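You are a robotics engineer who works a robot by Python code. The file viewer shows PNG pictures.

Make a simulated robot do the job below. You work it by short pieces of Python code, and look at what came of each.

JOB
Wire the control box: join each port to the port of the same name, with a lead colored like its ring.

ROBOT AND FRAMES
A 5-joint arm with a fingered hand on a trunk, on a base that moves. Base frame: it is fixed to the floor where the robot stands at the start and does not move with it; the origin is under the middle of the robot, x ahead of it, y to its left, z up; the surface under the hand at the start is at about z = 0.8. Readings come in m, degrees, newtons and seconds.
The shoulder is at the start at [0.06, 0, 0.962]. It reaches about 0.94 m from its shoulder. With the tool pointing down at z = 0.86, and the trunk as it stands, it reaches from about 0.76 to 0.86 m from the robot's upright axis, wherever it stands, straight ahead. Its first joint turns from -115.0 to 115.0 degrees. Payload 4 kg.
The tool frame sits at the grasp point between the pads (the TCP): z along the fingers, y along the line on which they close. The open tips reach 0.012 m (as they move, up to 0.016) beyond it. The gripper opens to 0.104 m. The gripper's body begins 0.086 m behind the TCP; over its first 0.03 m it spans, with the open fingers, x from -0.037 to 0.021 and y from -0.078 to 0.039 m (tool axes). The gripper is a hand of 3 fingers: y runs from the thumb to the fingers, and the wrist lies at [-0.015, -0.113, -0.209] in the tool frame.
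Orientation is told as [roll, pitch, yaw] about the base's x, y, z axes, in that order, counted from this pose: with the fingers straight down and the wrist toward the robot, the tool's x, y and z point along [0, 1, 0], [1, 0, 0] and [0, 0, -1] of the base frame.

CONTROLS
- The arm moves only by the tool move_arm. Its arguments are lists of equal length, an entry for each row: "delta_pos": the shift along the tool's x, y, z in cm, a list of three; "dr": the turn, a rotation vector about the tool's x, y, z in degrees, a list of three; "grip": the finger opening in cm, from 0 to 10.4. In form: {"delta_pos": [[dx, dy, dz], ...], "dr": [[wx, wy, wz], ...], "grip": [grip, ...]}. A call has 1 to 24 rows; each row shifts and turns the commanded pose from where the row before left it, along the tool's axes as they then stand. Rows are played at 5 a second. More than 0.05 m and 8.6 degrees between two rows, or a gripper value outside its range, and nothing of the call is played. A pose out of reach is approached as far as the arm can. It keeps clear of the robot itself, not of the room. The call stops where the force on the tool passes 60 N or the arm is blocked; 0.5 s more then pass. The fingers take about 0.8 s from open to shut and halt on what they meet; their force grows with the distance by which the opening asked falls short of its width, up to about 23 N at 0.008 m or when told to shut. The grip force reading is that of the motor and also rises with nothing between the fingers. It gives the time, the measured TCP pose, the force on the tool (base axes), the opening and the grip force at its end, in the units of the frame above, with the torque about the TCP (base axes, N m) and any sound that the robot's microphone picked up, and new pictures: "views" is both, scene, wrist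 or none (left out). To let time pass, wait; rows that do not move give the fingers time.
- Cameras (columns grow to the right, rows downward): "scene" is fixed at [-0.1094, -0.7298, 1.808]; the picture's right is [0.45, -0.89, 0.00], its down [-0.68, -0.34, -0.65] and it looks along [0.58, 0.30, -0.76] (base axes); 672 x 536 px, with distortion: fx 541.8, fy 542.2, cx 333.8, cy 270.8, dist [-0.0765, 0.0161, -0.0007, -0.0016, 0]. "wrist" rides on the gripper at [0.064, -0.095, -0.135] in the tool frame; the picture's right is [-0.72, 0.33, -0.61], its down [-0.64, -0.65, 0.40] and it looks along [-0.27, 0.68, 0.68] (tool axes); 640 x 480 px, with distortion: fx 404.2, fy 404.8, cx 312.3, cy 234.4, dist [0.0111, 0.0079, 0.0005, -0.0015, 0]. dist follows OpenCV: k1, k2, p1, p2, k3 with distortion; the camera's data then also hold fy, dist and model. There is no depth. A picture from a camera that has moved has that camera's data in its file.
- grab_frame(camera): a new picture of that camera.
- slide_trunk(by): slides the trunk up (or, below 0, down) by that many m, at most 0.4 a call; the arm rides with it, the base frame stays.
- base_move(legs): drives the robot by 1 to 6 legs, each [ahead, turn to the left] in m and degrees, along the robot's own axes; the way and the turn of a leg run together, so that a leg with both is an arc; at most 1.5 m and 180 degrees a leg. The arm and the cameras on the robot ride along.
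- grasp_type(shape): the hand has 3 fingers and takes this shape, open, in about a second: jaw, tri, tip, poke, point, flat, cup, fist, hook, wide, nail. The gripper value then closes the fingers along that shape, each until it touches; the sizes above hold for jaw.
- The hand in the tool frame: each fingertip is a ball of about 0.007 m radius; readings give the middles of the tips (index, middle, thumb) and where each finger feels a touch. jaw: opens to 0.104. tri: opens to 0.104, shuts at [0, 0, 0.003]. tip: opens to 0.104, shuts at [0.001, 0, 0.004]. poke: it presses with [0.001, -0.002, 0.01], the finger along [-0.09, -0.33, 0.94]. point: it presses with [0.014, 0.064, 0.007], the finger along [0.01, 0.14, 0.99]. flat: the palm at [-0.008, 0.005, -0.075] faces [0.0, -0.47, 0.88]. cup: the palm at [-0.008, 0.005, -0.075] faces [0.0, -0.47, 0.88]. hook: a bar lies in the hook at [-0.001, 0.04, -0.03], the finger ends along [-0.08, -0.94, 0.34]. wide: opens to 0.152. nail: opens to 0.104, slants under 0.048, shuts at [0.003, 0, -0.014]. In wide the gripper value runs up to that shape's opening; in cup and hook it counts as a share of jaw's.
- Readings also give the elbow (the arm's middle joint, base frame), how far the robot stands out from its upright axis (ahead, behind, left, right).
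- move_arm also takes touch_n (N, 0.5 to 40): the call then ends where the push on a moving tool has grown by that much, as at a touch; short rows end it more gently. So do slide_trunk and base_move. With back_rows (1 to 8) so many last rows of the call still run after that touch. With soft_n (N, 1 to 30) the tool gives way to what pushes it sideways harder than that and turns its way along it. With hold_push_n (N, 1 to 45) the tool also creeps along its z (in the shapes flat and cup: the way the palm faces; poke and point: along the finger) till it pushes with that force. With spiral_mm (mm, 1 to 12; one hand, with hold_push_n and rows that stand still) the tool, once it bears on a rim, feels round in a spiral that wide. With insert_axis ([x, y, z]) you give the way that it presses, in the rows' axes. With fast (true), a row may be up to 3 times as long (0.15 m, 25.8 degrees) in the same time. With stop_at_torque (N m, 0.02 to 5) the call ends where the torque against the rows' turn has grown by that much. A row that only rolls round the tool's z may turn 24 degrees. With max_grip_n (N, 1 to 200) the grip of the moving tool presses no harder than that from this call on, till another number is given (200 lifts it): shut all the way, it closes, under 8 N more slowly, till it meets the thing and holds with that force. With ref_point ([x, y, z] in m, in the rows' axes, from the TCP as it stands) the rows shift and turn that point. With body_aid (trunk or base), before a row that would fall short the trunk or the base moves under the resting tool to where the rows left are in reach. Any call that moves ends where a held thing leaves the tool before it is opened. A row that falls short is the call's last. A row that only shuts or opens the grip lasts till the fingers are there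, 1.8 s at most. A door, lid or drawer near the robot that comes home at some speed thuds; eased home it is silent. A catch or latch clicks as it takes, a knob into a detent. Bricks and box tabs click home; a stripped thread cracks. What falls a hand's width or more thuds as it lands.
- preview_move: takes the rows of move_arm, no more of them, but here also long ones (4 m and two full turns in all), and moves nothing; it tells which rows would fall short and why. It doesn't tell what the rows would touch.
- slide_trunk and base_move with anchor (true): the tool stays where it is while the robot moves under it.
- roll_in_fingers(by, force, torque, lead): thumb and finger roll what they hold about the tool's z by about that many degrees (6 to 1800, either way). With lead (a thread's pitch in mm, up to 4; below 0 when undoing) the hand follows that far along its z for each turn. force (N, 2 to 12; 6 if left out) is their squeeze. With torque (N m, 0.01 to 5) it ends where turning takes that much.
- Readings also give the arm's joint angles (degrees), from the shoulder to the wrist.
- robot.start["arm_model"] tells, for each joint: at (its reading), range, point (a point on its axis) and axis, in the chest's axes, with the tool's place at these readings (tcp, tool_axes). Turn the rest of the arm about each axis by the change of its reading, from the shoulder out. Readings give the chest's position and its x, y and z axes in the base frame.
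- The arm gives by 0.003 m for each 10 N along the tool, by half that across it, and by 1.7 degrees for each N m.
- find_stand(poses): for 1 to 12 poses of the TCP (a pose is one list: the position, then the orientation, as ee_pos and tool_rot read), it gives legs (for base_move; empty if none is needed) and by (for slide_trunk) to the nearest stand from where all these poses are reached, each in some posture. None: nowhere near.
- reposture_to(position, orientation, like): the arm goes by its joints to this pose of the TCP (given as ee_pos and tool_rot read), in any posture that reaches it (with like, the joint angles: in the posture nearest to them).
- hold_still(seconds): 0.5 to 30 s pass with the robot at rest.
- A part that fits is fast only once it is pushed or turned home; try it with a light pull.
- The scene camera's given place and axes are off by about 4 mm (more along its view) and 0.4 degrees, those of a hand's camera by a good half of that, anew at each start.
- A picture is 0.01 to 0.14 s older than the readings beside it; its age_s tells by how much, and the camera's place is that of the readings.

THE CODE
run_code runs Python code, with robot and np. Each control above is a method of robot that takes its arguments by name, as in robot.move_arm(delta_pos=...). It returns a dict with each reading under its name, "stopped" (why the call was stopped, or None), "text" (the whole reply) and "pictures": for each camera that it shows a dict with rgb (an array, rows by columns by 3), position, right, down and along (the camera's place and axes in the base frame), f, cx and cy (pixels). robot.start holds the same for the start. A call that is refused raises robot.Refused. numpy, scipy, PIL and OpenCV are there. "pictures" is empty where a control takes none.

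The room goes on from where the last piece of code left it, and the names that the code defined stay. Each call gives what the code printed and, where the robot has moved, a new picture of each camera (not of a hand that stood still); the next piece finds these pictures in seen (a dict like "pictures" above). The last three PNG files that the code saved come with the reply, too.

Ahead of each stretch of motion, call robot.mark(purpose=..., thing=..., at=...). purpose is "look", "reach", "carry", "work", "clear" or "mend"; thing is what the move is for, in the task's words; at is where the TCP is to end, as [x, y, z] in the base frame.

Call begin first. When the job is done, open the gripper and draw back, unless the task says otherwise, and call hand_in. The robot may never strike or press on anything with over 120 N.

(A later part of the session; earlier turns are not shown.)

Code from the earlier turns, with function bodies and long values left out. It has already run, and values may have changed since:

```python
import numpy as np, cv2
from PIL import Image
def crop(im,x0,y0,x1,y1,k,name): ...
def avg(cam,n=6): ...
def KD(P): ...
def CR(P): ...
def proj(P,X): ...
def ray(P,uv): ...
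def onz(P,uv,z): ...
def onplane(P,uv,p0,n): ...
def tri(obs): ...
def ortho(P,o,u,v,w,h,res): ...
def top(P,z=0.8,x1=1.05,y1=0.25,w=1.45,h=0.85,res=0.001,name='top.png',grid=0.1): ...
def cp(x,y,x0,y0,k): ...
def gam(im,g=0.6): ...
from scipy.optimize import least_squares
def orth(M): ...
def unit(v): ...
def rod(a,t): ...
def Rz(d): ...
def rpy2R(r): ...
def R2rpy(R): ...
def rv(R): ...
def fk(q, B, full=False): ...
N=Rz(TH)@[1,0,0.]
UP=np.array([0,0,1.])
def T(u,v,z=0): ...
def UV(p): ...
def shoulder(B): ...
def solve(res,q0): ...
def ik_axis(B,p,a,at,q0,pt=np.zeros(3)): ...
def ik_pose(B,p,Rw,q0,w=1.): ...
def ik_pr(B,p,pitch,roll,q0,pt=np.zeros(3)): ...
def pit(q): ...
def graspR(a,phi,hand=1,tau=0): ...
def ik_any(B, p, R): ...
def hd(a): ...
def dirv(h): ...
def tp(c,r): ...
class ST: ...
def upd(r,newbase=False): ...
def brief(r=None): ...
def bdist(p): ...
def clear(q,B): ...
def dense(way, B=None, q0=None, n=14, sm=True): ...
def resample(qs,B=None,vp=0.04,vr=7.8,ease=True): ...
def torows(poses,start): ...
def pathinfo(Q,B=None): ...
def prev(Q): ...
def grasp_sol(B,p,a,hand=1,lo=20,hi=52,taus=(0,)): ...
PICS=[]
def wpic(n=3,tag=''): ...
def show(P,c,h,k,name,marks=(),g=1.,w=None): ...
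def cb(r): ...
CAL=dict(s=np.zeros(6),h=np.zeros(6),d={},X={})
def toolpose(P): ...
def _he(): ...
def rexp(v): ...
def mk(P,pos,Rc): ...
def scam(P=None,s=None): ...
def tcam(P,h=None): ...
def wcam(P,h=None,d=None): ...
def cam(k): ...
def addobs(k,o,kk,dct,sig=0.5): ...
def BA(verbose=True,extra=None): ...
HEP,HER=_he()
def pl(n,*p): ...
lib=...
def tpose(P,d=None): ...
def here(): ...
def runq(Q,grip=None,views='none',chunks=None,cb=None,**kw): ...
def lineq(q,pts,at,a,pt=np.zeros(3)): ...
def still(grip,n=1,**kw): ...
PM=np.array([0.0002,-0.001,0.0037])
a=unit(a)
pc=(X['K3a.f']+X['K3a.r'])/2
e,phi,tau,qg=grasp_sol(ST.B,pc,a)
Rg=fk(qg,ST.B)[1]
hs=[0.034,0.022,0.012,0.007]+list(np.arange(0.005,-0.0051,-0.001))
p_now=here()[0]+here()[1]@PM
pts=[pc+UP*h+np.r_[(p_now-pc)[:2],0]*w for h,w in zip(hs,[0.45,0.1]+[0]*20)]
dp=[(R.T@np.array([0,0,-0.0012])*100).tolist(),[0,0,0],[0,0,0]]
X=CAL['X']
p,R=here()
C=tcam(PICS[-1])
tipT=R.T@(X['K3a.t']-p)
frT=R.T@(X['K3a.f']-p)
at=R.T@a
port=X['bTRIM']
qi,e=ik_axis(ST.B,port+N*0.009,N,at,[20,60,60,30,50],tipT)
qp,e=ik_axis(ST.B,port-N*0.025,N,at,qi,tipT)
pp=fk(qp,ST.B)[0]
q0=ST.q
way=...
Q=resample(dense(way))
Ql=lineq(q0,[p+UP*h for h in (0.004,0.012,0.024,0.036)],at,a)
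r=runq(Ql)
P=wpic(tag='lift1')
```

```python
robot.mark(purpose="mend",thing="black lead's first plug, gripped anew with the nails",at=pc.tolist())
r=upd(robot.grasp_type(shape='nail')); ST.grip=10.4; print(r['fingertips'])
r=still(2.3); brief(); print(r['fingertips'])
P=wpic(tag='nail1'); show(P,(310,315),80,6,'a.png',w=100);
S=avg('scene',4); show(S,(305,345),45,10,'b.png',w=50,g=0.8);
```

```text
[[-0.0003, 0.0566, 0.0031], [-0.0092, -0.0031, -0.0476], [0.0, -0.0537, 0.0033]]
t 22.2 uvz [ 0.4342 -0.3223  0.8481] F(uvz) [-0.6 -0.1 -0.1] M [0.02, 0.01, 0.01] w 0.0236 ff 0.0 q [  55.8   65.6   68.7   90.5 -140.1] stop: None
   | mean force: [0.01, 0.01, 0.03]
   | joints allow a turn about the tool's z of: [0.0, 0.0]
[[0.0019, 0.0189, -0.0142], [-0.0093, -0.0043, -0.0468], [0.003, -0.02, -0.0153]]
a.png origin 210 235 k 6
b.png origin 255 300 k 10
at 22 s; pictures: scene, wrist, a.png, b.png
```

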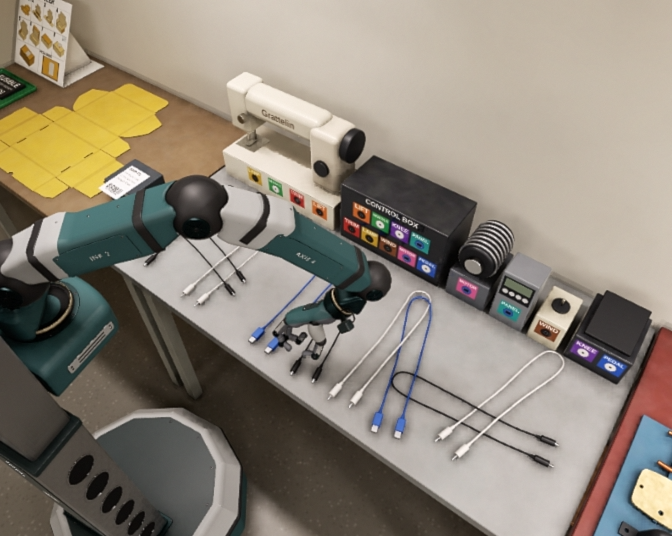

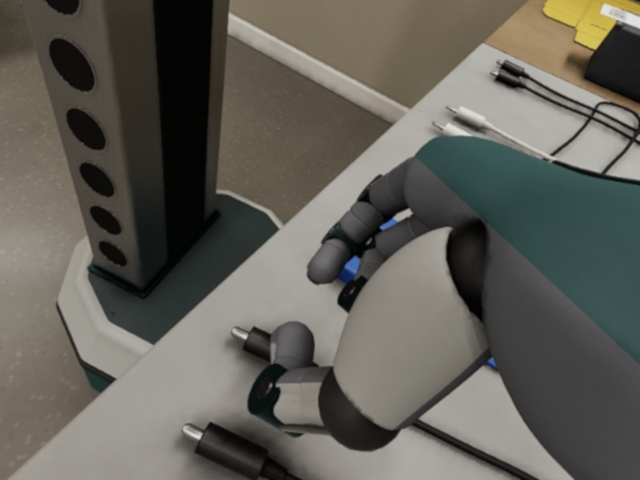

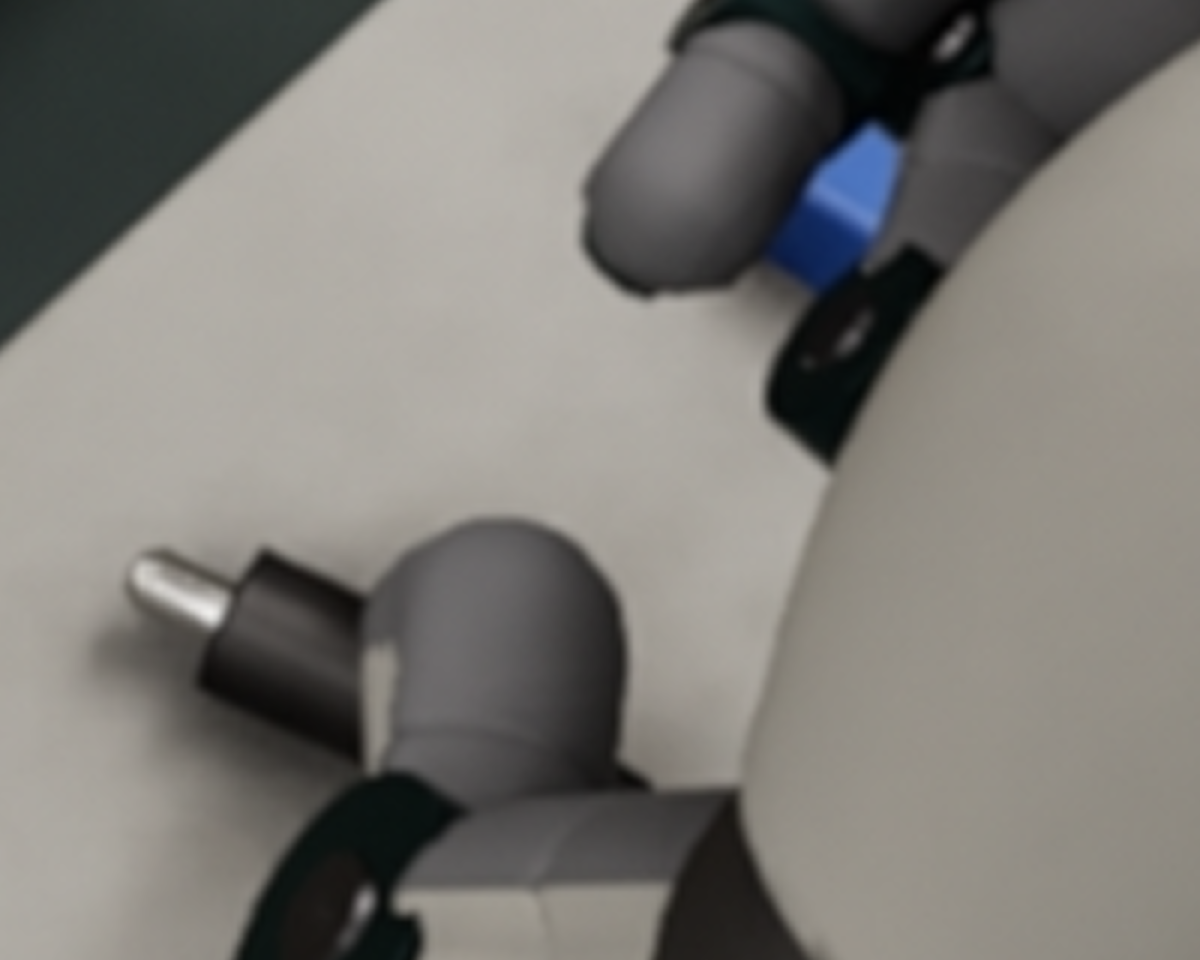

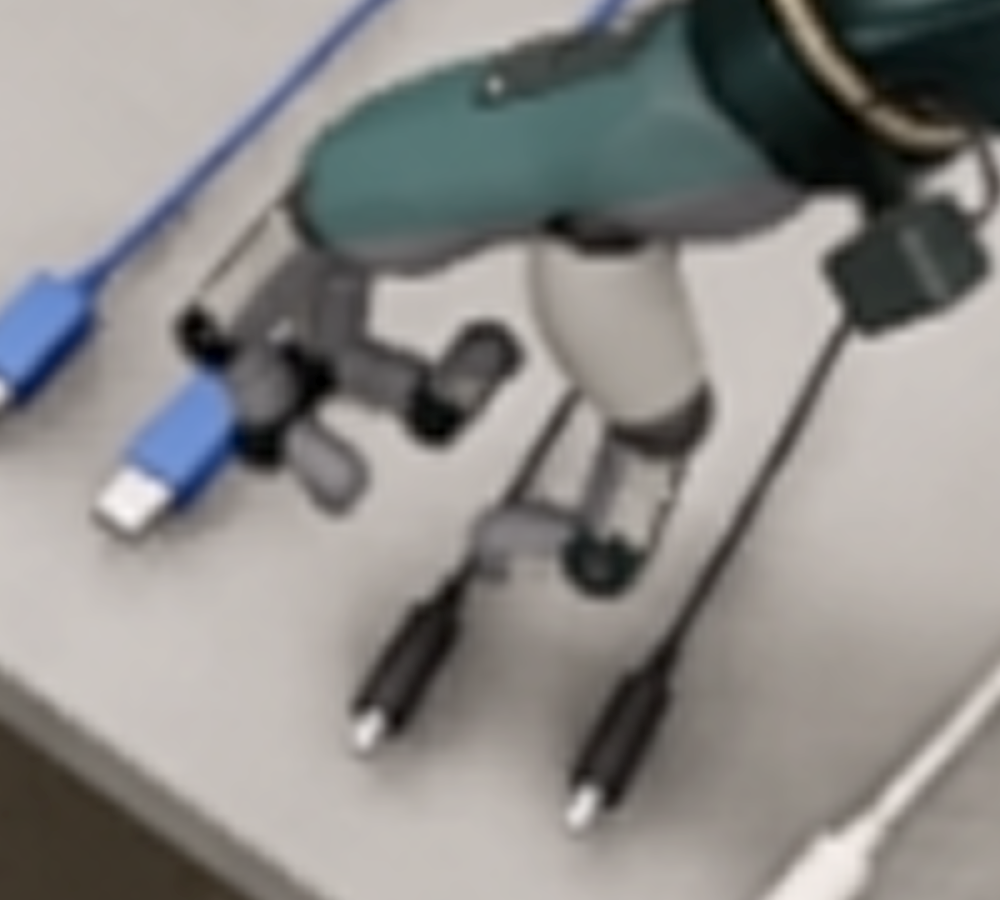

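```python
p,R=here(); Cw=wcam(P); Cs=scam(S)
for nm,us,uw in [('mid knuckle',(437,408),(850,375)),('idx tip',(335,480),(668,212)),('thumb tip',(505,540),(500,630)),('thumb knuckle',(600,565),(365,930)),('idx knuckle',(258,435),(800,10))]:
    Xk,e=tri([(Cs,cp(*us,255,300,10)),(Cw,cp(*uw,210,235,6))]); print(nm,(R.T@(Xk-p)).round(4),e)
f=onz(Cw,cp(228,622,210,235,6),0.8067); t=onz(Cw,cp(127,565,210,235,6),0.8067); cb_=onz(Cw,(540,484),0.8025); print(t,f,hd(t-f))
PM=np.array([0.0025,-0.0005,-0.0147])
pc=f-a*0.014; pc[2]=CAL['z']+0.0075; print(pc)
qg,e=ik_axis(ST.B,pc,a,at,ST.q,PM); Rg=fk(qg,ST.B)[1]; print(Rg[:,1])
hs=[0.040,0.026,0.014,0.007]+list(np.arange(0.005,-0.0061,-0.001))
p_now=p+R@PM; print(p_now)
pts=[pc+UP*h+np.r_[(p_now-pc)[:2],0]*w for h,w in zip(hs,[0.5,0.15]+[0]*20)]
Q=lineq(qg,pts,at,a,PM)
r=runq(Q,touch_n=3); brief(); print(r['fingertips'])
P=wpic(tag='touch2'); p,R=here(); print('tips',[(p+R@np.array(t)).round(4) for t in r['fingertips']])
show(P,(310,315),70,6,'a.png',w=90);
```

```text
mid knuckle [-0.0061  0.0031 -0.0305] [array([0.2, 0.5]), array([ 2.2, -1.3])]
idx tip [ 0.0011  0.02   -0.0108] [array([0., 0.]), array([ 0., -0.])]
thumb tip [ 0.0018 -0.0181 -0.0129] [array([-0.2, -0.3]), array([-1.4,  1.4])]
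thumb knuckle [ 0.0038 -0.0397 -0.0167] [array([-0.2, -0.1]), array([-0.8,  1.2])]
idx knuckle [ 0.0008  0.0391 -0.0154] [array([-0.1, -0.6]), array([-2.4,  1.2])]
[ 0.3458 -0.3902  0.8067] [ 0.3556 -0.3906  0.8067] 177.69284378860442
[ 0.3696 -0.3898  0.8082]
[-0.058   0.9978  0.0335]
[ 0.3771 -0.3928  0.8624]
t 25.0 uvz [ 0.4265 -0.3201  0.8007] F(uvz) [-0.4  0.9  0.1] M [0.0, -0.01, -0.02] w 0.0236 ff 0.0 q [  56.3   71.7   65.7   88.8 -140.8] stop: stopped in row 6: the force on the tool changed by as much as was asked; the commanded pose now lies on the row's line, as far along as the tool got
   | joints allow a turn about the tool's z of: [0.0, 0.0]
   | stopped in row 6: the force on the tool changed by as much as was asked; the commanded pose now lies on the row's line, as far along as the tool got
[[0.0019, 0.0189, -0.0142], [-0.0093, -0.0043, -0.0468], [0.0031, -0.0201, -0.0157]]
tips [array([ 0.3694, -0.3703,  0.8153]), array([ 0.3956, -0.3927,  0.8385]), array([ 0.3713, -0.4093,  0.816 ])]
a.png origin 220 245 k 6
at 25 s; pictures: scene, wrist, a.png
```

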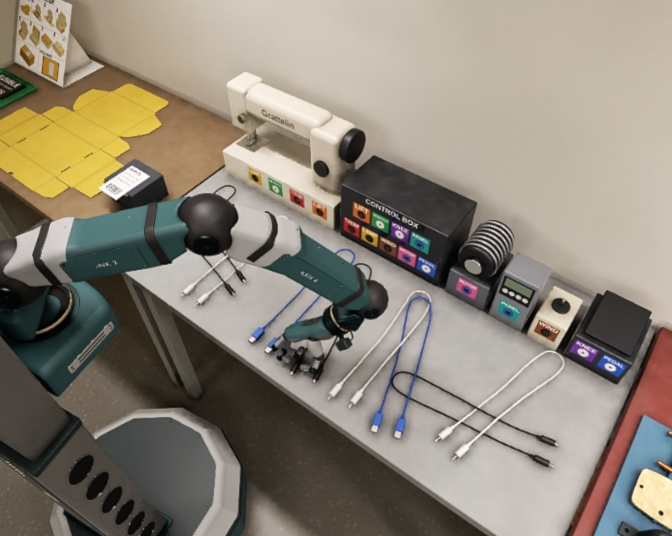

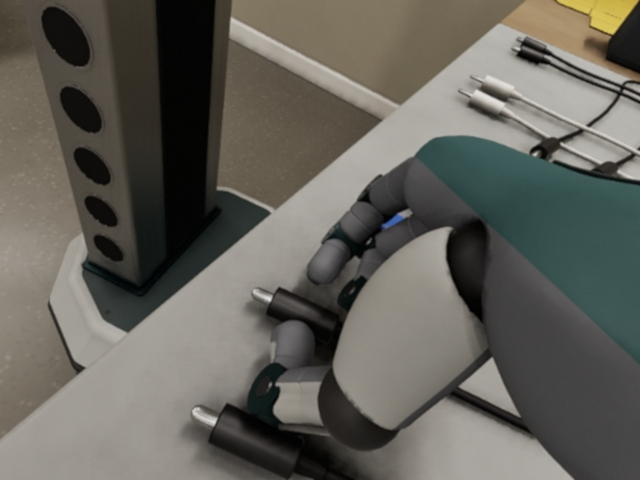

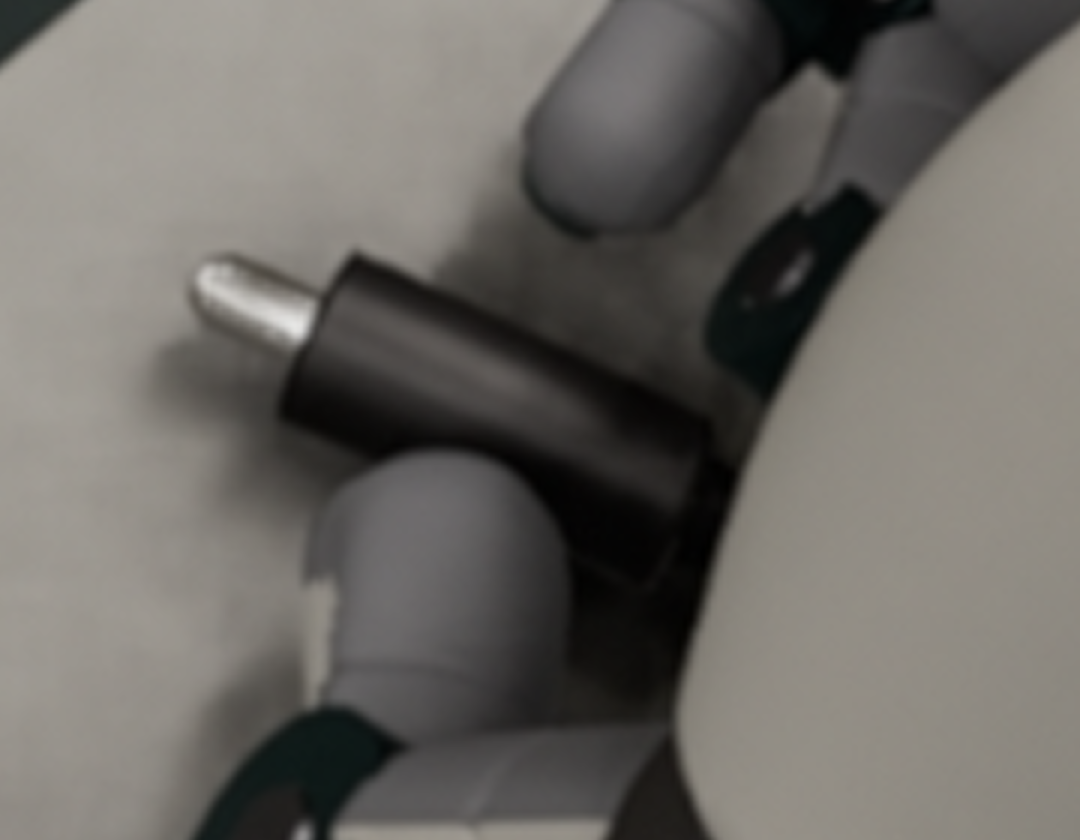

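```python
lib=r'''
def rect(C,c,a,b,L=0.045,Wd=0.03,res=0.0001,name='a.png',g=0.7,marks=(),tick=0.005):
    # rectified view in the plane spanned by a (to the right) and b (up), centred on c, ticks in mm
    a=unit(a); b=unit(b); im=np.ascontiguousarray(gam(ortho(C,c-a*L+b*Wd,a,-b,2*L,2*Wd,res),g))
    H,Wi=im.shape[:2]; cx=L/res; cy=Wd/res
    for i in range(-int(L/tick),int(L/tick)+1):
        for j in range(-int(Wd/tick),int(Wd/tick)+1):
            cv2.circle(im,(int(round(cx+i*tick/res)),int(round(cy-j*tick/res))),3 if i==0 and j==0 else 1,(255,255,0) if (i==0 or j==0) else (0,255,255),-1)
    for m in marks:
        cv2.drawMarker(im,(int(round(cx+(m-c)@a/res)),int(round(cy-(m-c)@b/res))),(255,0,255),cv2.MARKER_CROSS,11,1)
    if name: Image.fromarray(im).save(name); print(name,'centre px',cx,cy,'mm/px',res*1000)
    return im
'''
open('lib5.py','w').write(lib); exec(lib)
c=np.array([0.37,-0.41,0.8067])
rect(wcam(P),c,[1,0,0],[0,1,0],L=0.04,Wd=0.045,marks=[X['K3a.t'],X['K3a.f'],X['K3b.t'],X['K3b.f'],X['K3b.r']]);
```

```text
a.png centre px 400.0 449.99999999999994 mm/px 0.1
at 25 s; pictures: a.png
```

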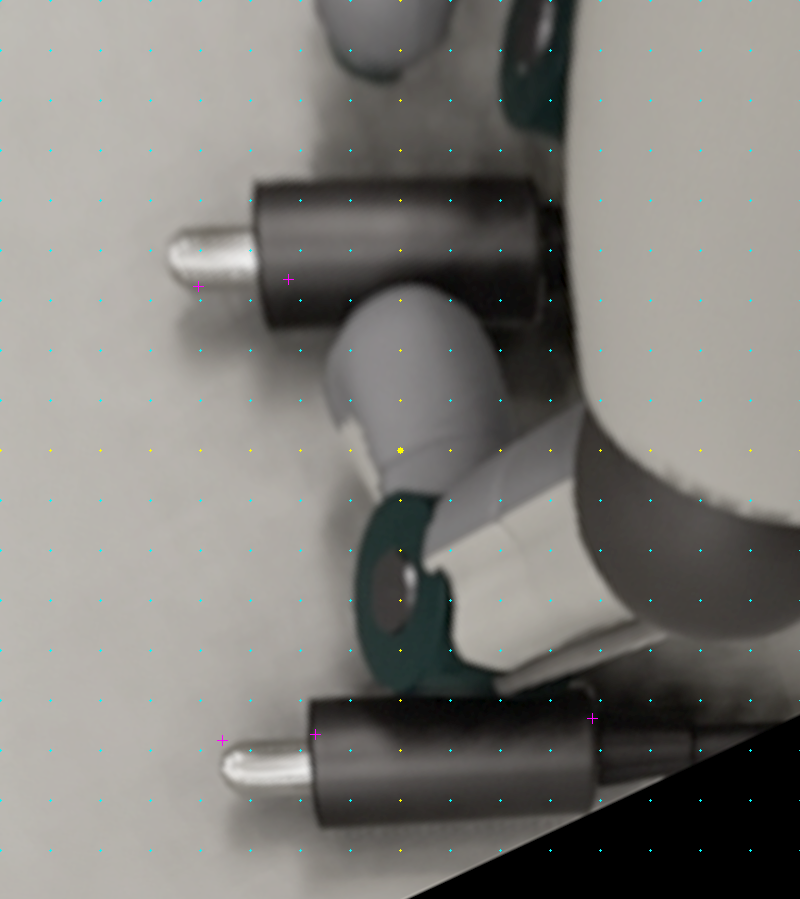

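```python
a=dirv(181.2); pc=np.array([0.370,-0.3903,CAL['z']+0.0075])
p,R=here(); at=R.T@a; at[1]=0; at=unit(at)
tgt=pc+np.array([0,0.003,0])
hs=[0.0065]+list(np.arange(0.005,-0.0061,-0.001))
Q=lineq(ST.q,[tgt+UP*h for h in hs],at,a,PM); print(fk(Q[-1],ST.B)[1][:,1])
r=runq(Q,grip=[2.0]*len(Q),touch_n=4); brief(); print(r['fingertips'])
P=wpic(tag='touch3'); p,R=here(); print('tips',[(p+R@np.array(t)).round(4) for t in r['fingertips']])
show(P,(310,315),70,6,'a.png',w=90);
```

```text
[-0.0209  0.9991 -0.0376]
t 27.5 uvz [ 0.425  -0.3203  0.796 ] F(uvz) [ 0.2 -0.6  1.8] M [0.05, -0.03, -0.01] w 0.0206 ff 0.0 q [  56.3   70.1   69.3   83.7 -138.1] stop: stopped in row 10: the force on the tool changed by as much as was asked; the commanded pose now lies on the row's line, as far along as the tool got
   | touch: [[-0.0029, 0.0205, -0.0073], -, -]
   | joints allow a turn about the tool's z of: [0.0, 0.0]
   | stopped in row 10: the force on the tool changed by as much as was asked; the commanded pose now lies on the row's line, as far along as the tool got
[[0.0018, 0.0178, -0.0144], [-0.009, -0.0037, -0.0473], [0.0034, -0.0173, -0.0153]]
tips [array([ 0.369 , -0.37  ,  0.8088]), array([ 0.3941, -0.39  ,  0.834 ]), array([ 0.3688, -0.405 ,  0.8116])]
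a.png origin 220 245 k 6
at 27 s; pictures: scene, wrist, a.png
```

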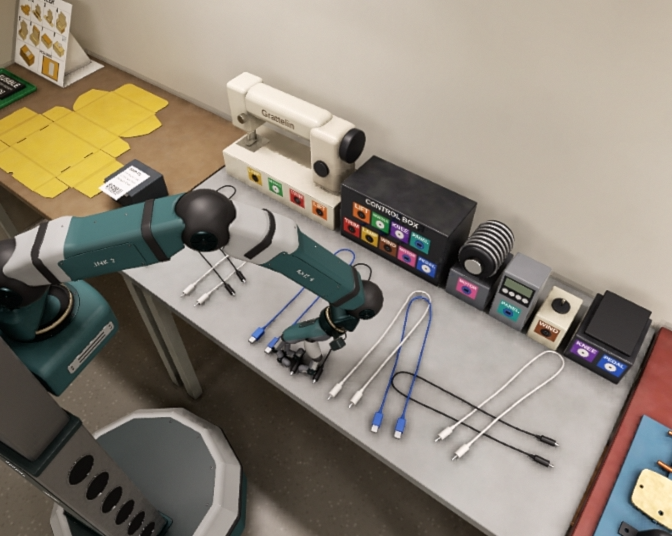

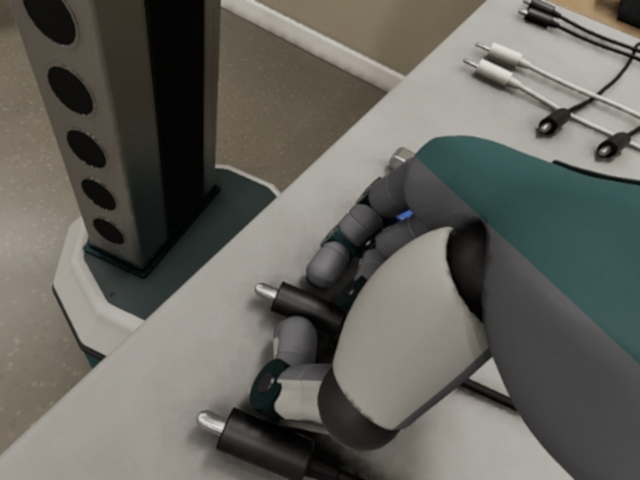

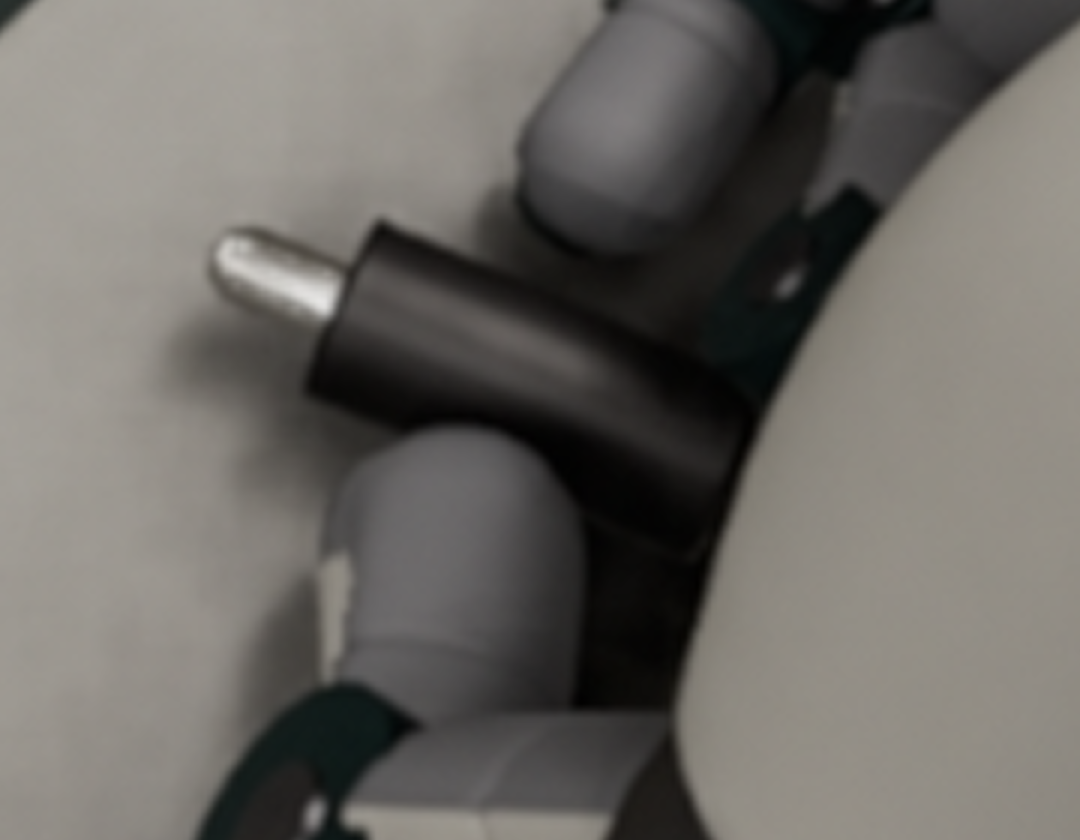

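```python
lib=r'''
PM=np.array([0.0025,0.0,-0.0149]); DL=unit([-0.0013,0.030,0.0011])
def ik_pinch(B,p,a,q0,tilt=0.,skew=0.):
    def res(q):
        P,R=fk(q,B); d=R@DL; return np.r_[(P+R@PM-p)*1000,(d[2]-np.sin(np.radians(tilt)))*100,(d@a-np.sin(np.radians(skew)))*100]
    return solve(res,q0)
def pinchq(q,pts,a,**kw):
    out=[]
    for p in pts:
        q,e=ik_pinch(ST.B,p,a,q,**kw); out.append(q)
        if e>0.3: print('pinchq err',e)
    return np.array(out)
def lean(q,a,B=None):
    R=fk(q,ST.B if B is None else B)[1]; return np.degrees(np.arcsin(R[:,2]@a))
def tips():
    p,R=here(); return np.array([p+R@np.array(t) for t in ST.r['fingertips']])
'''
open('lib6.py','w').write(lib); exec(lib)
tgt=pc+np.array([0,0.002,0]); tgt[2]=0.8088
Q=pinchq(ST.q,[tgt+UP*h for h in (0.0015,0.0008,0,-0.0008,-0.0016,-0.0024)],a); print(lean(Q[-1],a),Q[-1])
r=runq(Q,touch_n=4); brief(); print(tips())
p,R=here(); dn=(R.T@-UP).tolist()
r=upd(robot.move_arm(delta_pos=[[0,0,0]]*3,dr=[[0,0,0]]*3,grip=[2.0,0,0],max_grip_n=6,hold_push_n=3,insert_axis=dn)); ST.grip=0; brief(); print(r['fingertips'])
P=wpic(tag='grip2'); print(tips())
show(P,(310,315),70,6,'a.png',w=90);
```

```text
28.956482863602663 [  56.4577   74.8661   62.0282   91.3396 -139.6611]
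t 29.0 uvz [ 0.4272 -0.3201  0.7951] F(uvz) [-0.6 -0.   2.5] M [-0.05, -0.03, 0.0] w 0.0193 ff 0.1 q [  56.3   74.1   62.8   91.  -139.4] stop: stopped in row 5: the force on the tool changed by as much as was asked; the commanded pose now lies on the row's line, as far along as the tool got
   | touch: [-, -, [-0.0019, -0.0201, -0.0075]]
   | joints allow a turn about the tool's z of: [0.0, 0.0]
   | stopped in row 5: the force on the tool changed by as much as was asked; the commanded pose now lies on the row's line, as far along as the tool got
[[ 0.3712 -0.371   0.8086]
 [ 0.3974 -0.3923  0.8319]
 [ 0.3716 -0.4059  0.8093]]
t 31.5 uvz [ 0.4252 -0.3201  0.7929] F(uvz) [0.4 0.2 3.4] M [0.0, 0.0, 0.01] w 0.0086 ff 5.7 q [  56.3   74.2   62.8   90.9 -139.5] stop: None
   | mean force: [0.31, -0.09, 2.21]
   | touch: [[0.0025, 0.0055, -0.0139], -, [0.0023, -0.0094, -0.0137]]
   | joints allow a turn about the tool's z of: [0.0, 0.0]
[[0.0036, 0.0099, -0.0142], [-0.0088, -0.003, -0.057], [0.0034, -0.0126, -0.0158]]
[[ 0.3676 -0.3795  0.8086]
 [ 0.3997 -0.3926  0.8395]
 [ 0.3695 -0.402   0.8088]]
a.png origin 220 245 k 6
at 32 s; pictures: scene, wrist, a.png
```

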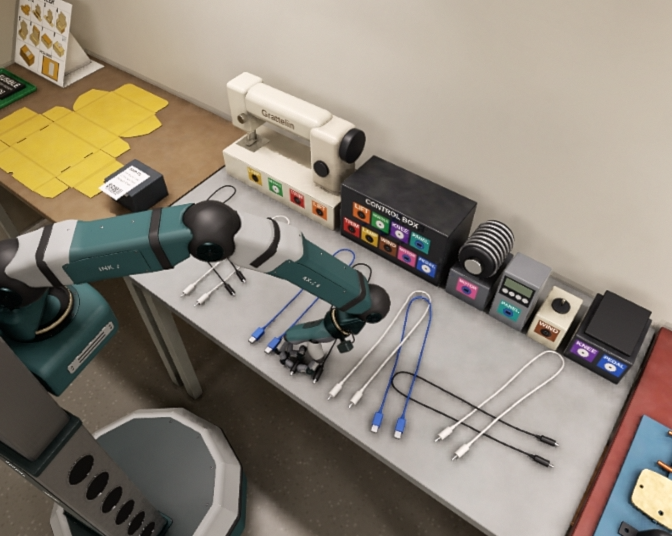

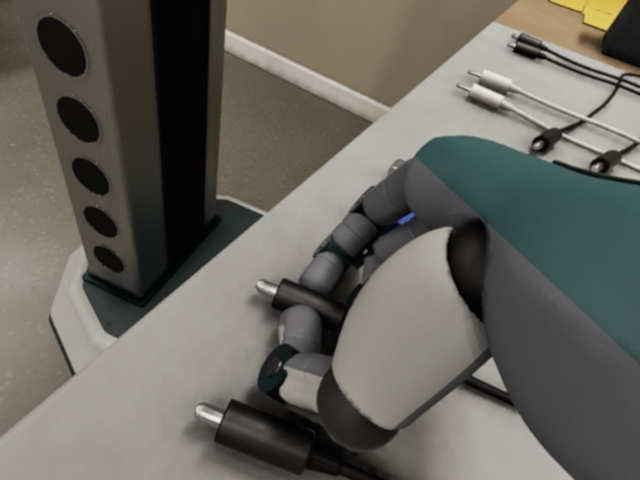

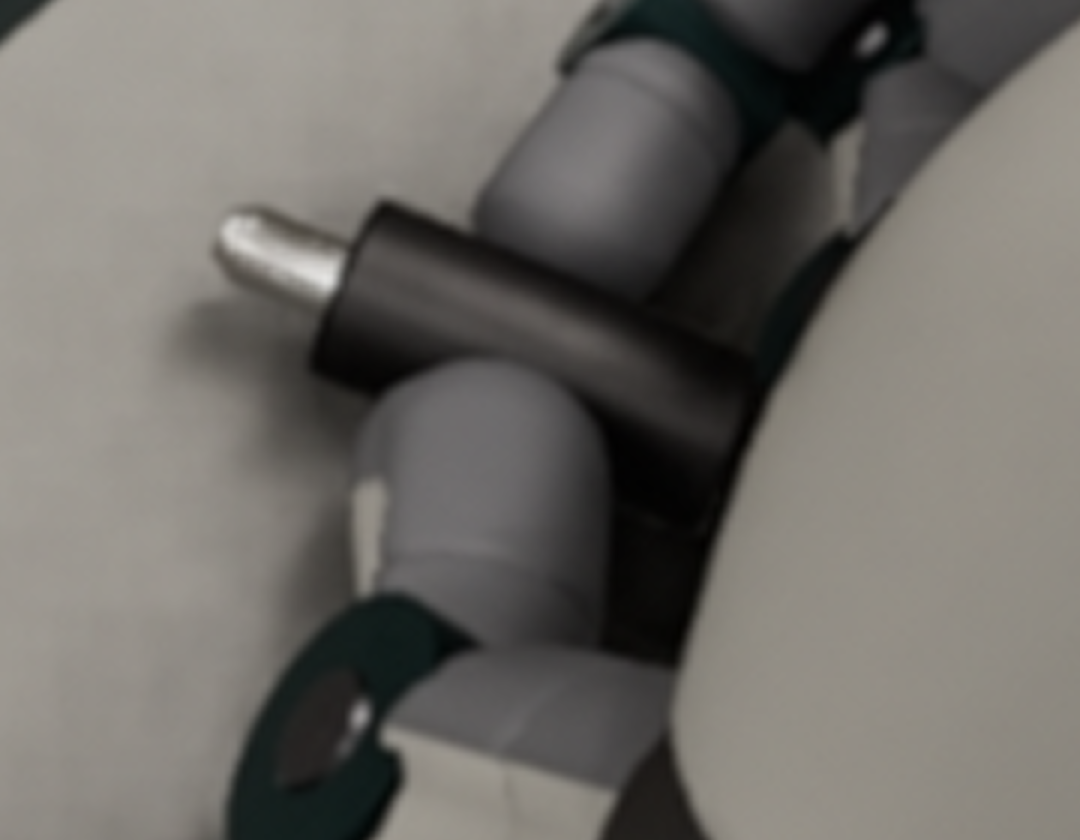

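```python
robot.mark(purpose="carry",thing="black lead's first plug to the control box's TRIM port",at=pp.tolist())
p,R=here(); at=R.T@a; pm=p+R@PM
Ql=pinchq(ST.q,[pm+UP*h for h in (0.004,0.012,0.020,0.028,0.036)],a)
r=runq(Ql); brief(); print(r['fingertips'])
P=wpic(tag='lift2'); show(P,(310,315),70,6,'a.png',w=90);
```

```text
t 33.6 uvz [ 0.4251 -0.32    0.8289] F(uvz) [-0.4  0.1 -0.2] M [-0.01, 0.05, -0.02] w 0.0078 ff 3.1 q [  56.2   69.7   65.9   92.9 -139.5] stop: None
   | touch: [[0.0029, 0.0052, -0.0119], -, [0.0023, -0.0074, -0.0146]]
   | joints allow a turn about the tool's z of: [0.0, 0.0]
[[0.0027, 0.0101, -0.0129], [-0.0104, -0.0039, -0.0541], [0.0017, -0.0145, -0.0152]]
a.png origin 220 245 k 6
at 34 s; pictures: scene, wrist, a.png
```

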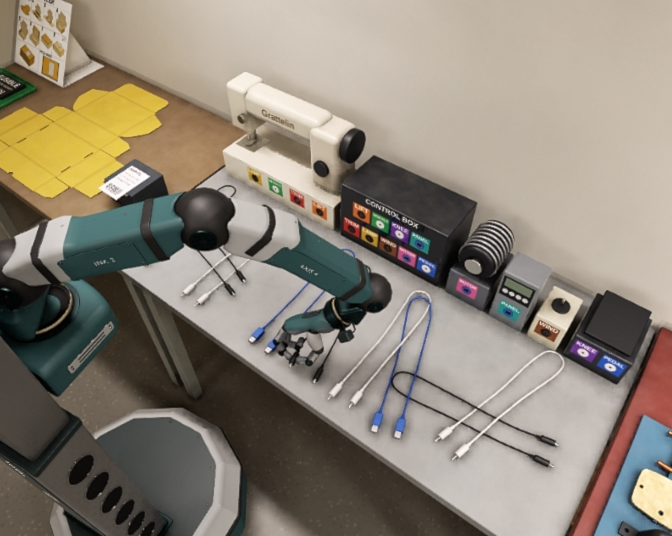

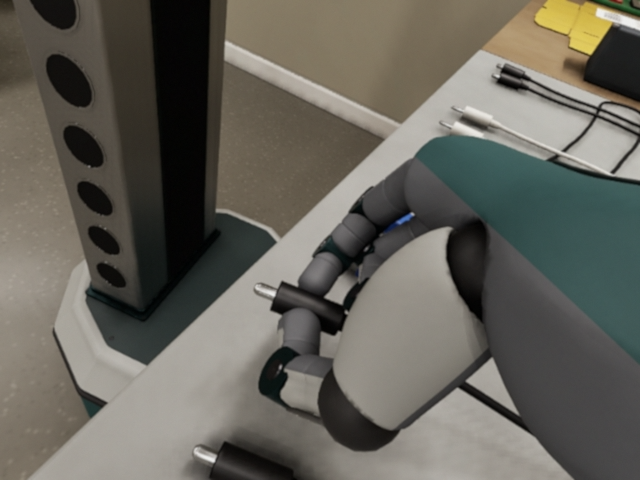

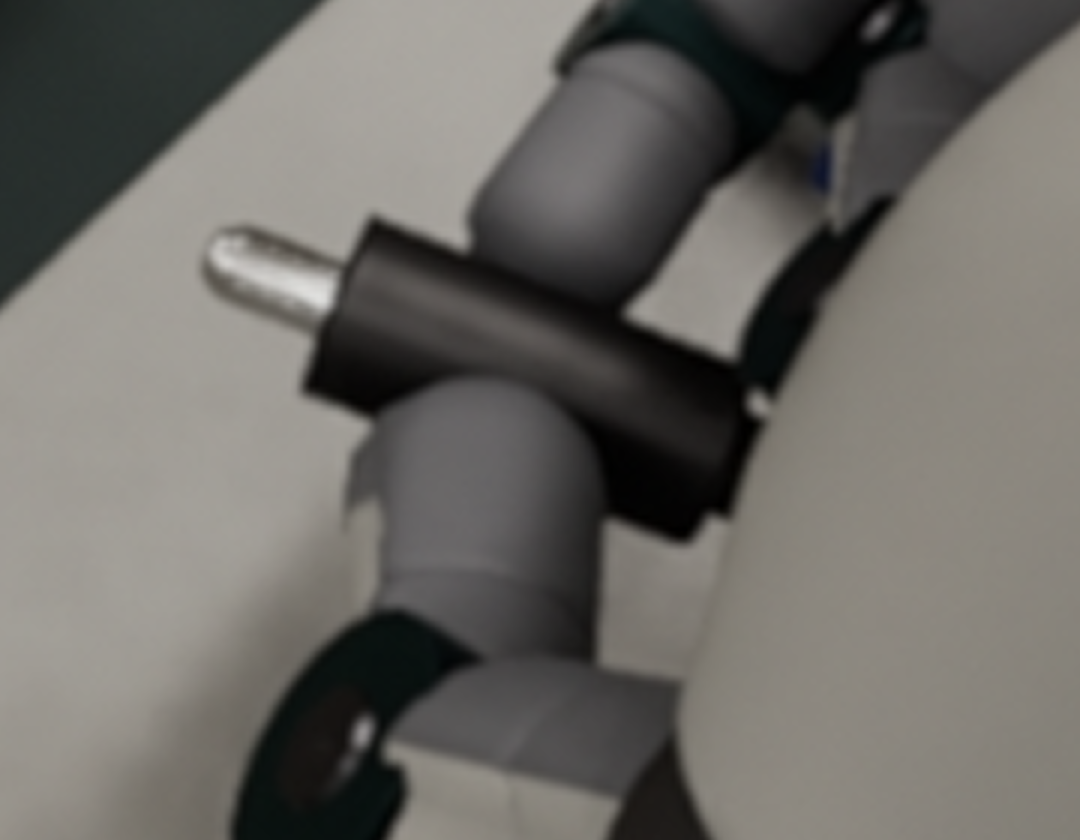

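```python
r=still(0,2,max_grip_n=14); brief(); print(r['fingertips'])
P=wpic(tag='firm'); show(P,(310,315),70,6,'a.png',w=90);
```

```text
t 34.3 uvz [ 0.4251 -0.32    0.8289] F(uvz) [-0.5  0.  -0.3] M [0.0, -0.01, -0.02] w 0.0068 ff 6.5 q [  56.2   69.7   65.9   92.9 -139.5] stop: None
   | mean force: [-0.07, 0.1, 0.11]
   | touch: [[0.0026, 0.0049, -0.0128], -, [0.0026, -0.0079, -0.0138]]
   | joints allow a turn about the tool's z of: [0.0, 0.0]
[[0.0045, 0.0089, -0.0125], [-0.0085, -0.003, -0.0568], [0.003, -0.0131, -0.016]]
a.png origin 220 245 k 6
at 34 s; pictures: scene, wrist, a.png
```

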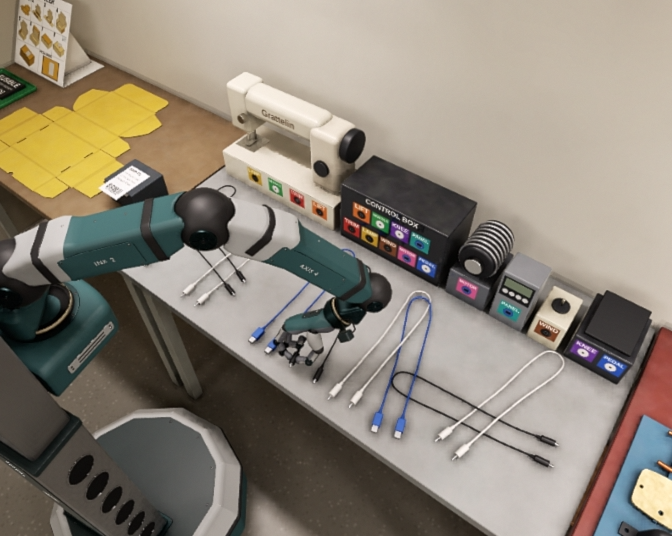

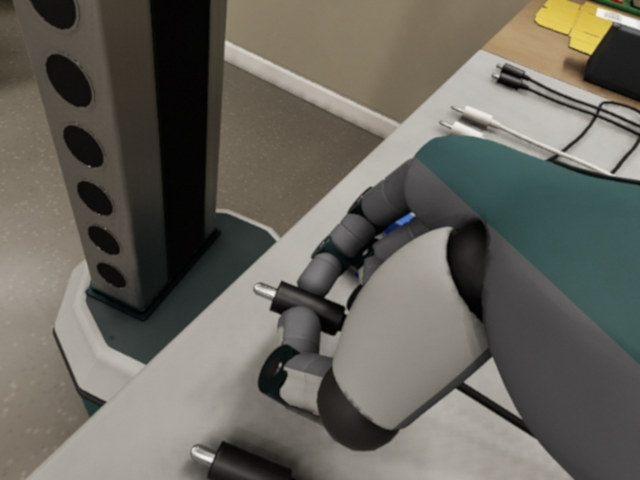

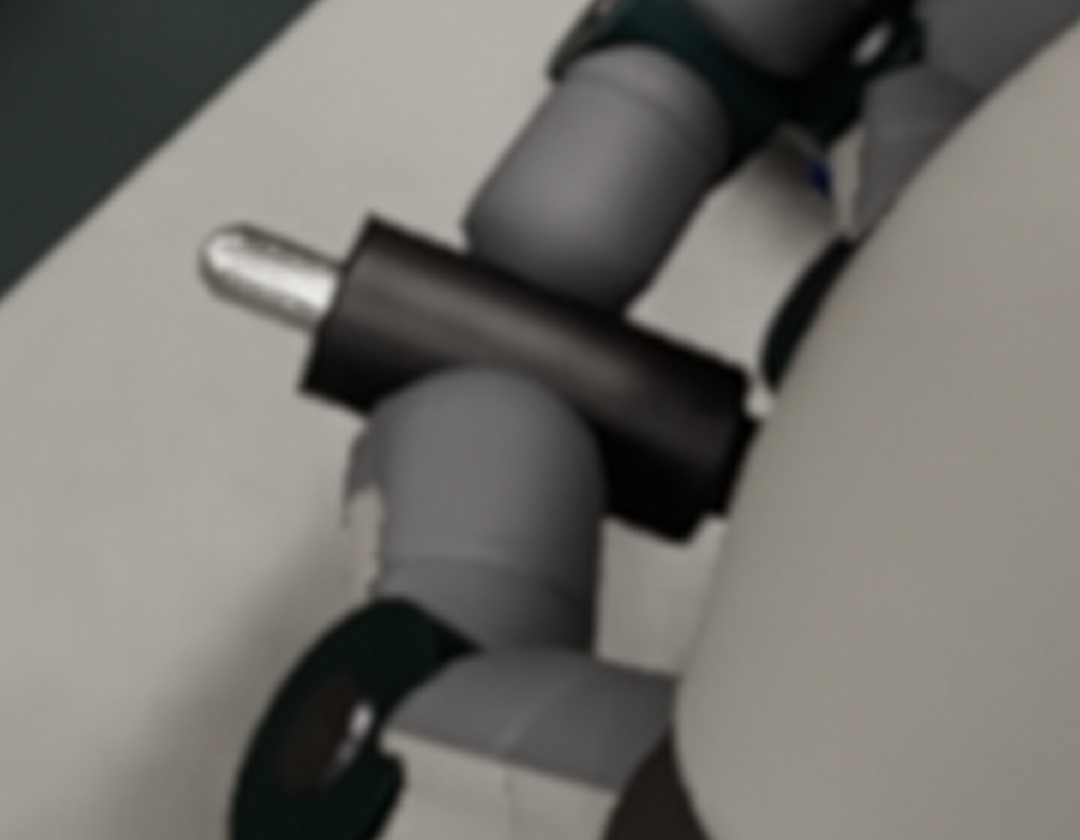

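```python
lib=r'''
DIM={'K':dict(L=0.028,r=0.0061,pin=0.0094,pr=0.00275),'W':dict(L=0.028,r=0.0070,pin=0.0135,pr=0.00175)}
def touches(r=None):
    r=r or ST.r
    for l in r['text'].split('\n'):
        if l.startswith('touch:'):
            t=eval(l[6:].replace(' -,',' None,').replace('[-,','[None,').replace(' -]',' None]'))
            return t
    return [None]*3
def plugpts(f,a,o,D):
    out=[f+a*D['pin']]
    for c in (f,f-a*D['L']):
        n=unit(np.cross(a,c-o)); out+= [c+n*D['r'],c-n*D['r']]
    return np.array(out)
def inhand(P,kind,clicks,o,k,at0,sk=3.,pr=15.):
    # clicks: tip, front corner 1,2, rear corner 1,2 (None if hidden), any side order
    C=tcam(P); D=DIM[kind]; ft=np.array(P['r']['fingertips']); mid=(ft[0]+ft[2])/2; dl=unit(ft[0]-ft[2])
    uv=[None if c is None else cp(c[0],c[1],o[0],o[1],k) for c in clicks]
    f0=mid+at0*0.014; e1=unit(np.cross(at0,[0,1,0])); e2=np.cross(e1,at0)
    def get(x): return f0+x[:3]/1000, unit(at0+np.radians(x[3])*e1+np.radians(x[4])*e2)
    def res(x,order):
        f,a=get(x); m=proj(C,plugpts(f,a,C['position'],D))[order]; R=[]
        for u,mm in zip(uv,m):
            if u is not None: R+=list((mm-u)/0.5)
        c=f+a*((mid-f)@a)
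        R+=[(c-mid)@dl/0.0005,np.linalg.norm(np.cross(c-mid,dl))/0.003,np.degrees(a@dl)/sk,x[3]/pr]
        return np.array(R)
    r=min([least_squares(res,np.zeros(5)+.01,args=(od,)) for od in ([0,1,2,3,4],[0,2,1,4,3])],key=lambda r:r.cost)
    f,a=get(r.x); c=f+a*((mid-f)@a)
    print('inhand cost %.1f'%r.cost,'lean %.1f skew %.1f'%(np.degrees(np.arctan2(a[2],abs(a[0]))),np.degrees(np.arcsin(a[1]))),'front ahead of pinch %.1f'%((f-mid)@a*1000),'off',((c-mid)*1000).round(1),'tip',f+a*D['pin'])
    return f+a*D['pin'],a
def carryq(tipT,at,port,back=0.025,q0=None,zmid=0.94,seed=None,lift=0.05):
    q0=ST.q if q0 is None else q0; p=fk(q0,ST.B)[0]
    sh=shoulder(ST.B); q1=ST.B[3]-hd(port-sh)
    qp,e=ik_axis(ST.B,port-N*back,N,at,seed if seed is not None else [q1,60,70,25,60*np.sign(at[0])],tipT); pp=fk(qp,ST.B)[0]
    qi,e2=ik_axis(ST.B,port+N*0.015,N,at,qp,tipT)
    print('pre',qp.round(),'err',round(e,2),round(e2,2),'clear at home',clear(qi,ST.B),'y',UV(fk(qi,ST.B)[1][:,1]).round(2))
    pm=0.6*p+0.4*(pp-N*0.07); pm[2]=zmid
    way=[(p+UP*lift,pit(q0),q0[4]),(pm,(pit(q0)+pit(qp))/2+5,(q0[4]+qp[4])/2),(pp-N*0.07+UP*0.04,pit(qp),qp[4]-12*np.sign(qp[4]-q0[4])),(pp,pit(qp),qp[4])]
    Q=resample(dense(way,q0=q0)); pathinfo(Q); return Q
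'''
open('lib7.py','w').write(lib); exec(lib)
tipT,at2=inhand(P,'K',[(198,250),(372,215),(300,388),(746,373),(688,543)],(220,245),6,at); print(at,at2)
Q=carryq(tipT,at2,X['bTRIM'],back=0.028)
def cb(r): brief(r); print(r['fingertips']); wpic(tag='carry')
n=len(Q); r=runq(Q,chunks=[n-7,n],cb=cb)
Image.fromarray(PICS[-2]['rgb']).save('b.png')
P=PICS[-1]; show(P,(280,295),70,6,'a.png',w=100,g=0.7);
```

```text
inhand cost 3.9 lean 17.0 skew -8.4 front ahead of pinch 11.6 off [-0.6 -0.1  2. ] tip [ 0.023  -0.0053 -0.0061]
[0.8753 0.0203 0.4832] [ 0.9459 -0.1455  0.2899]
pre [33. 60. 73. 38. 84.] err 0.0 0.0 clear at home (np.float64(0.003528416275416904), 5) y [-0.15 -0.8  -0.58]
rows 30 min clear 0.013 part 4 row 29 qmin [  33.   49.   68.   35. -139.] qmax [56. 67. 86. 94. 84.]
t 40.0 uvz [ 0.6247 -0.2235  0.9004] F(uvz) [-0.3 -0.7  0. ] M [0.03, 0.02, -0.02] w 0.0057 ff 5.7 q [40.6 49.3 81.2 53.3 33.5] stop: None
   | touch: [[0.0022, 0.0048, -0.0105], -, [0.0026, -0.0075, -0.0126]]
   | joints allow a turn about the tool's z of: [0.0, 0.0]
[[0.0045, 0.0089, -0.0125], [-0.0083, -0.0019, -0.0581], [0.003, -0.0131, -0.016]]
t 41.9 uvz [ 0.7514 -0.1959  0.8339] F(uvz) [0.5 0.3 0.1] M [-0.03, 0.04, 0.01] w 0.0053 ff 6.1 q [33.1 59.6 73.7 37.7 83.6] stop: None
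   | touch: [[0.003, 0.0041, -0.0107], -, [0.0038, -0.0076, -0.0117]]
   | joints allow a turn about the tool's z of: [10.0, 0.0]
[[0.0045, 0.0089, -0.0125], [-0.0083, -0.0019, -0.0581], [0.0038, -0.0131, -0.015]]
a.png origin 180 225 k 6
at 42 s; pictures: scene, wrist, b.png, a.png
```

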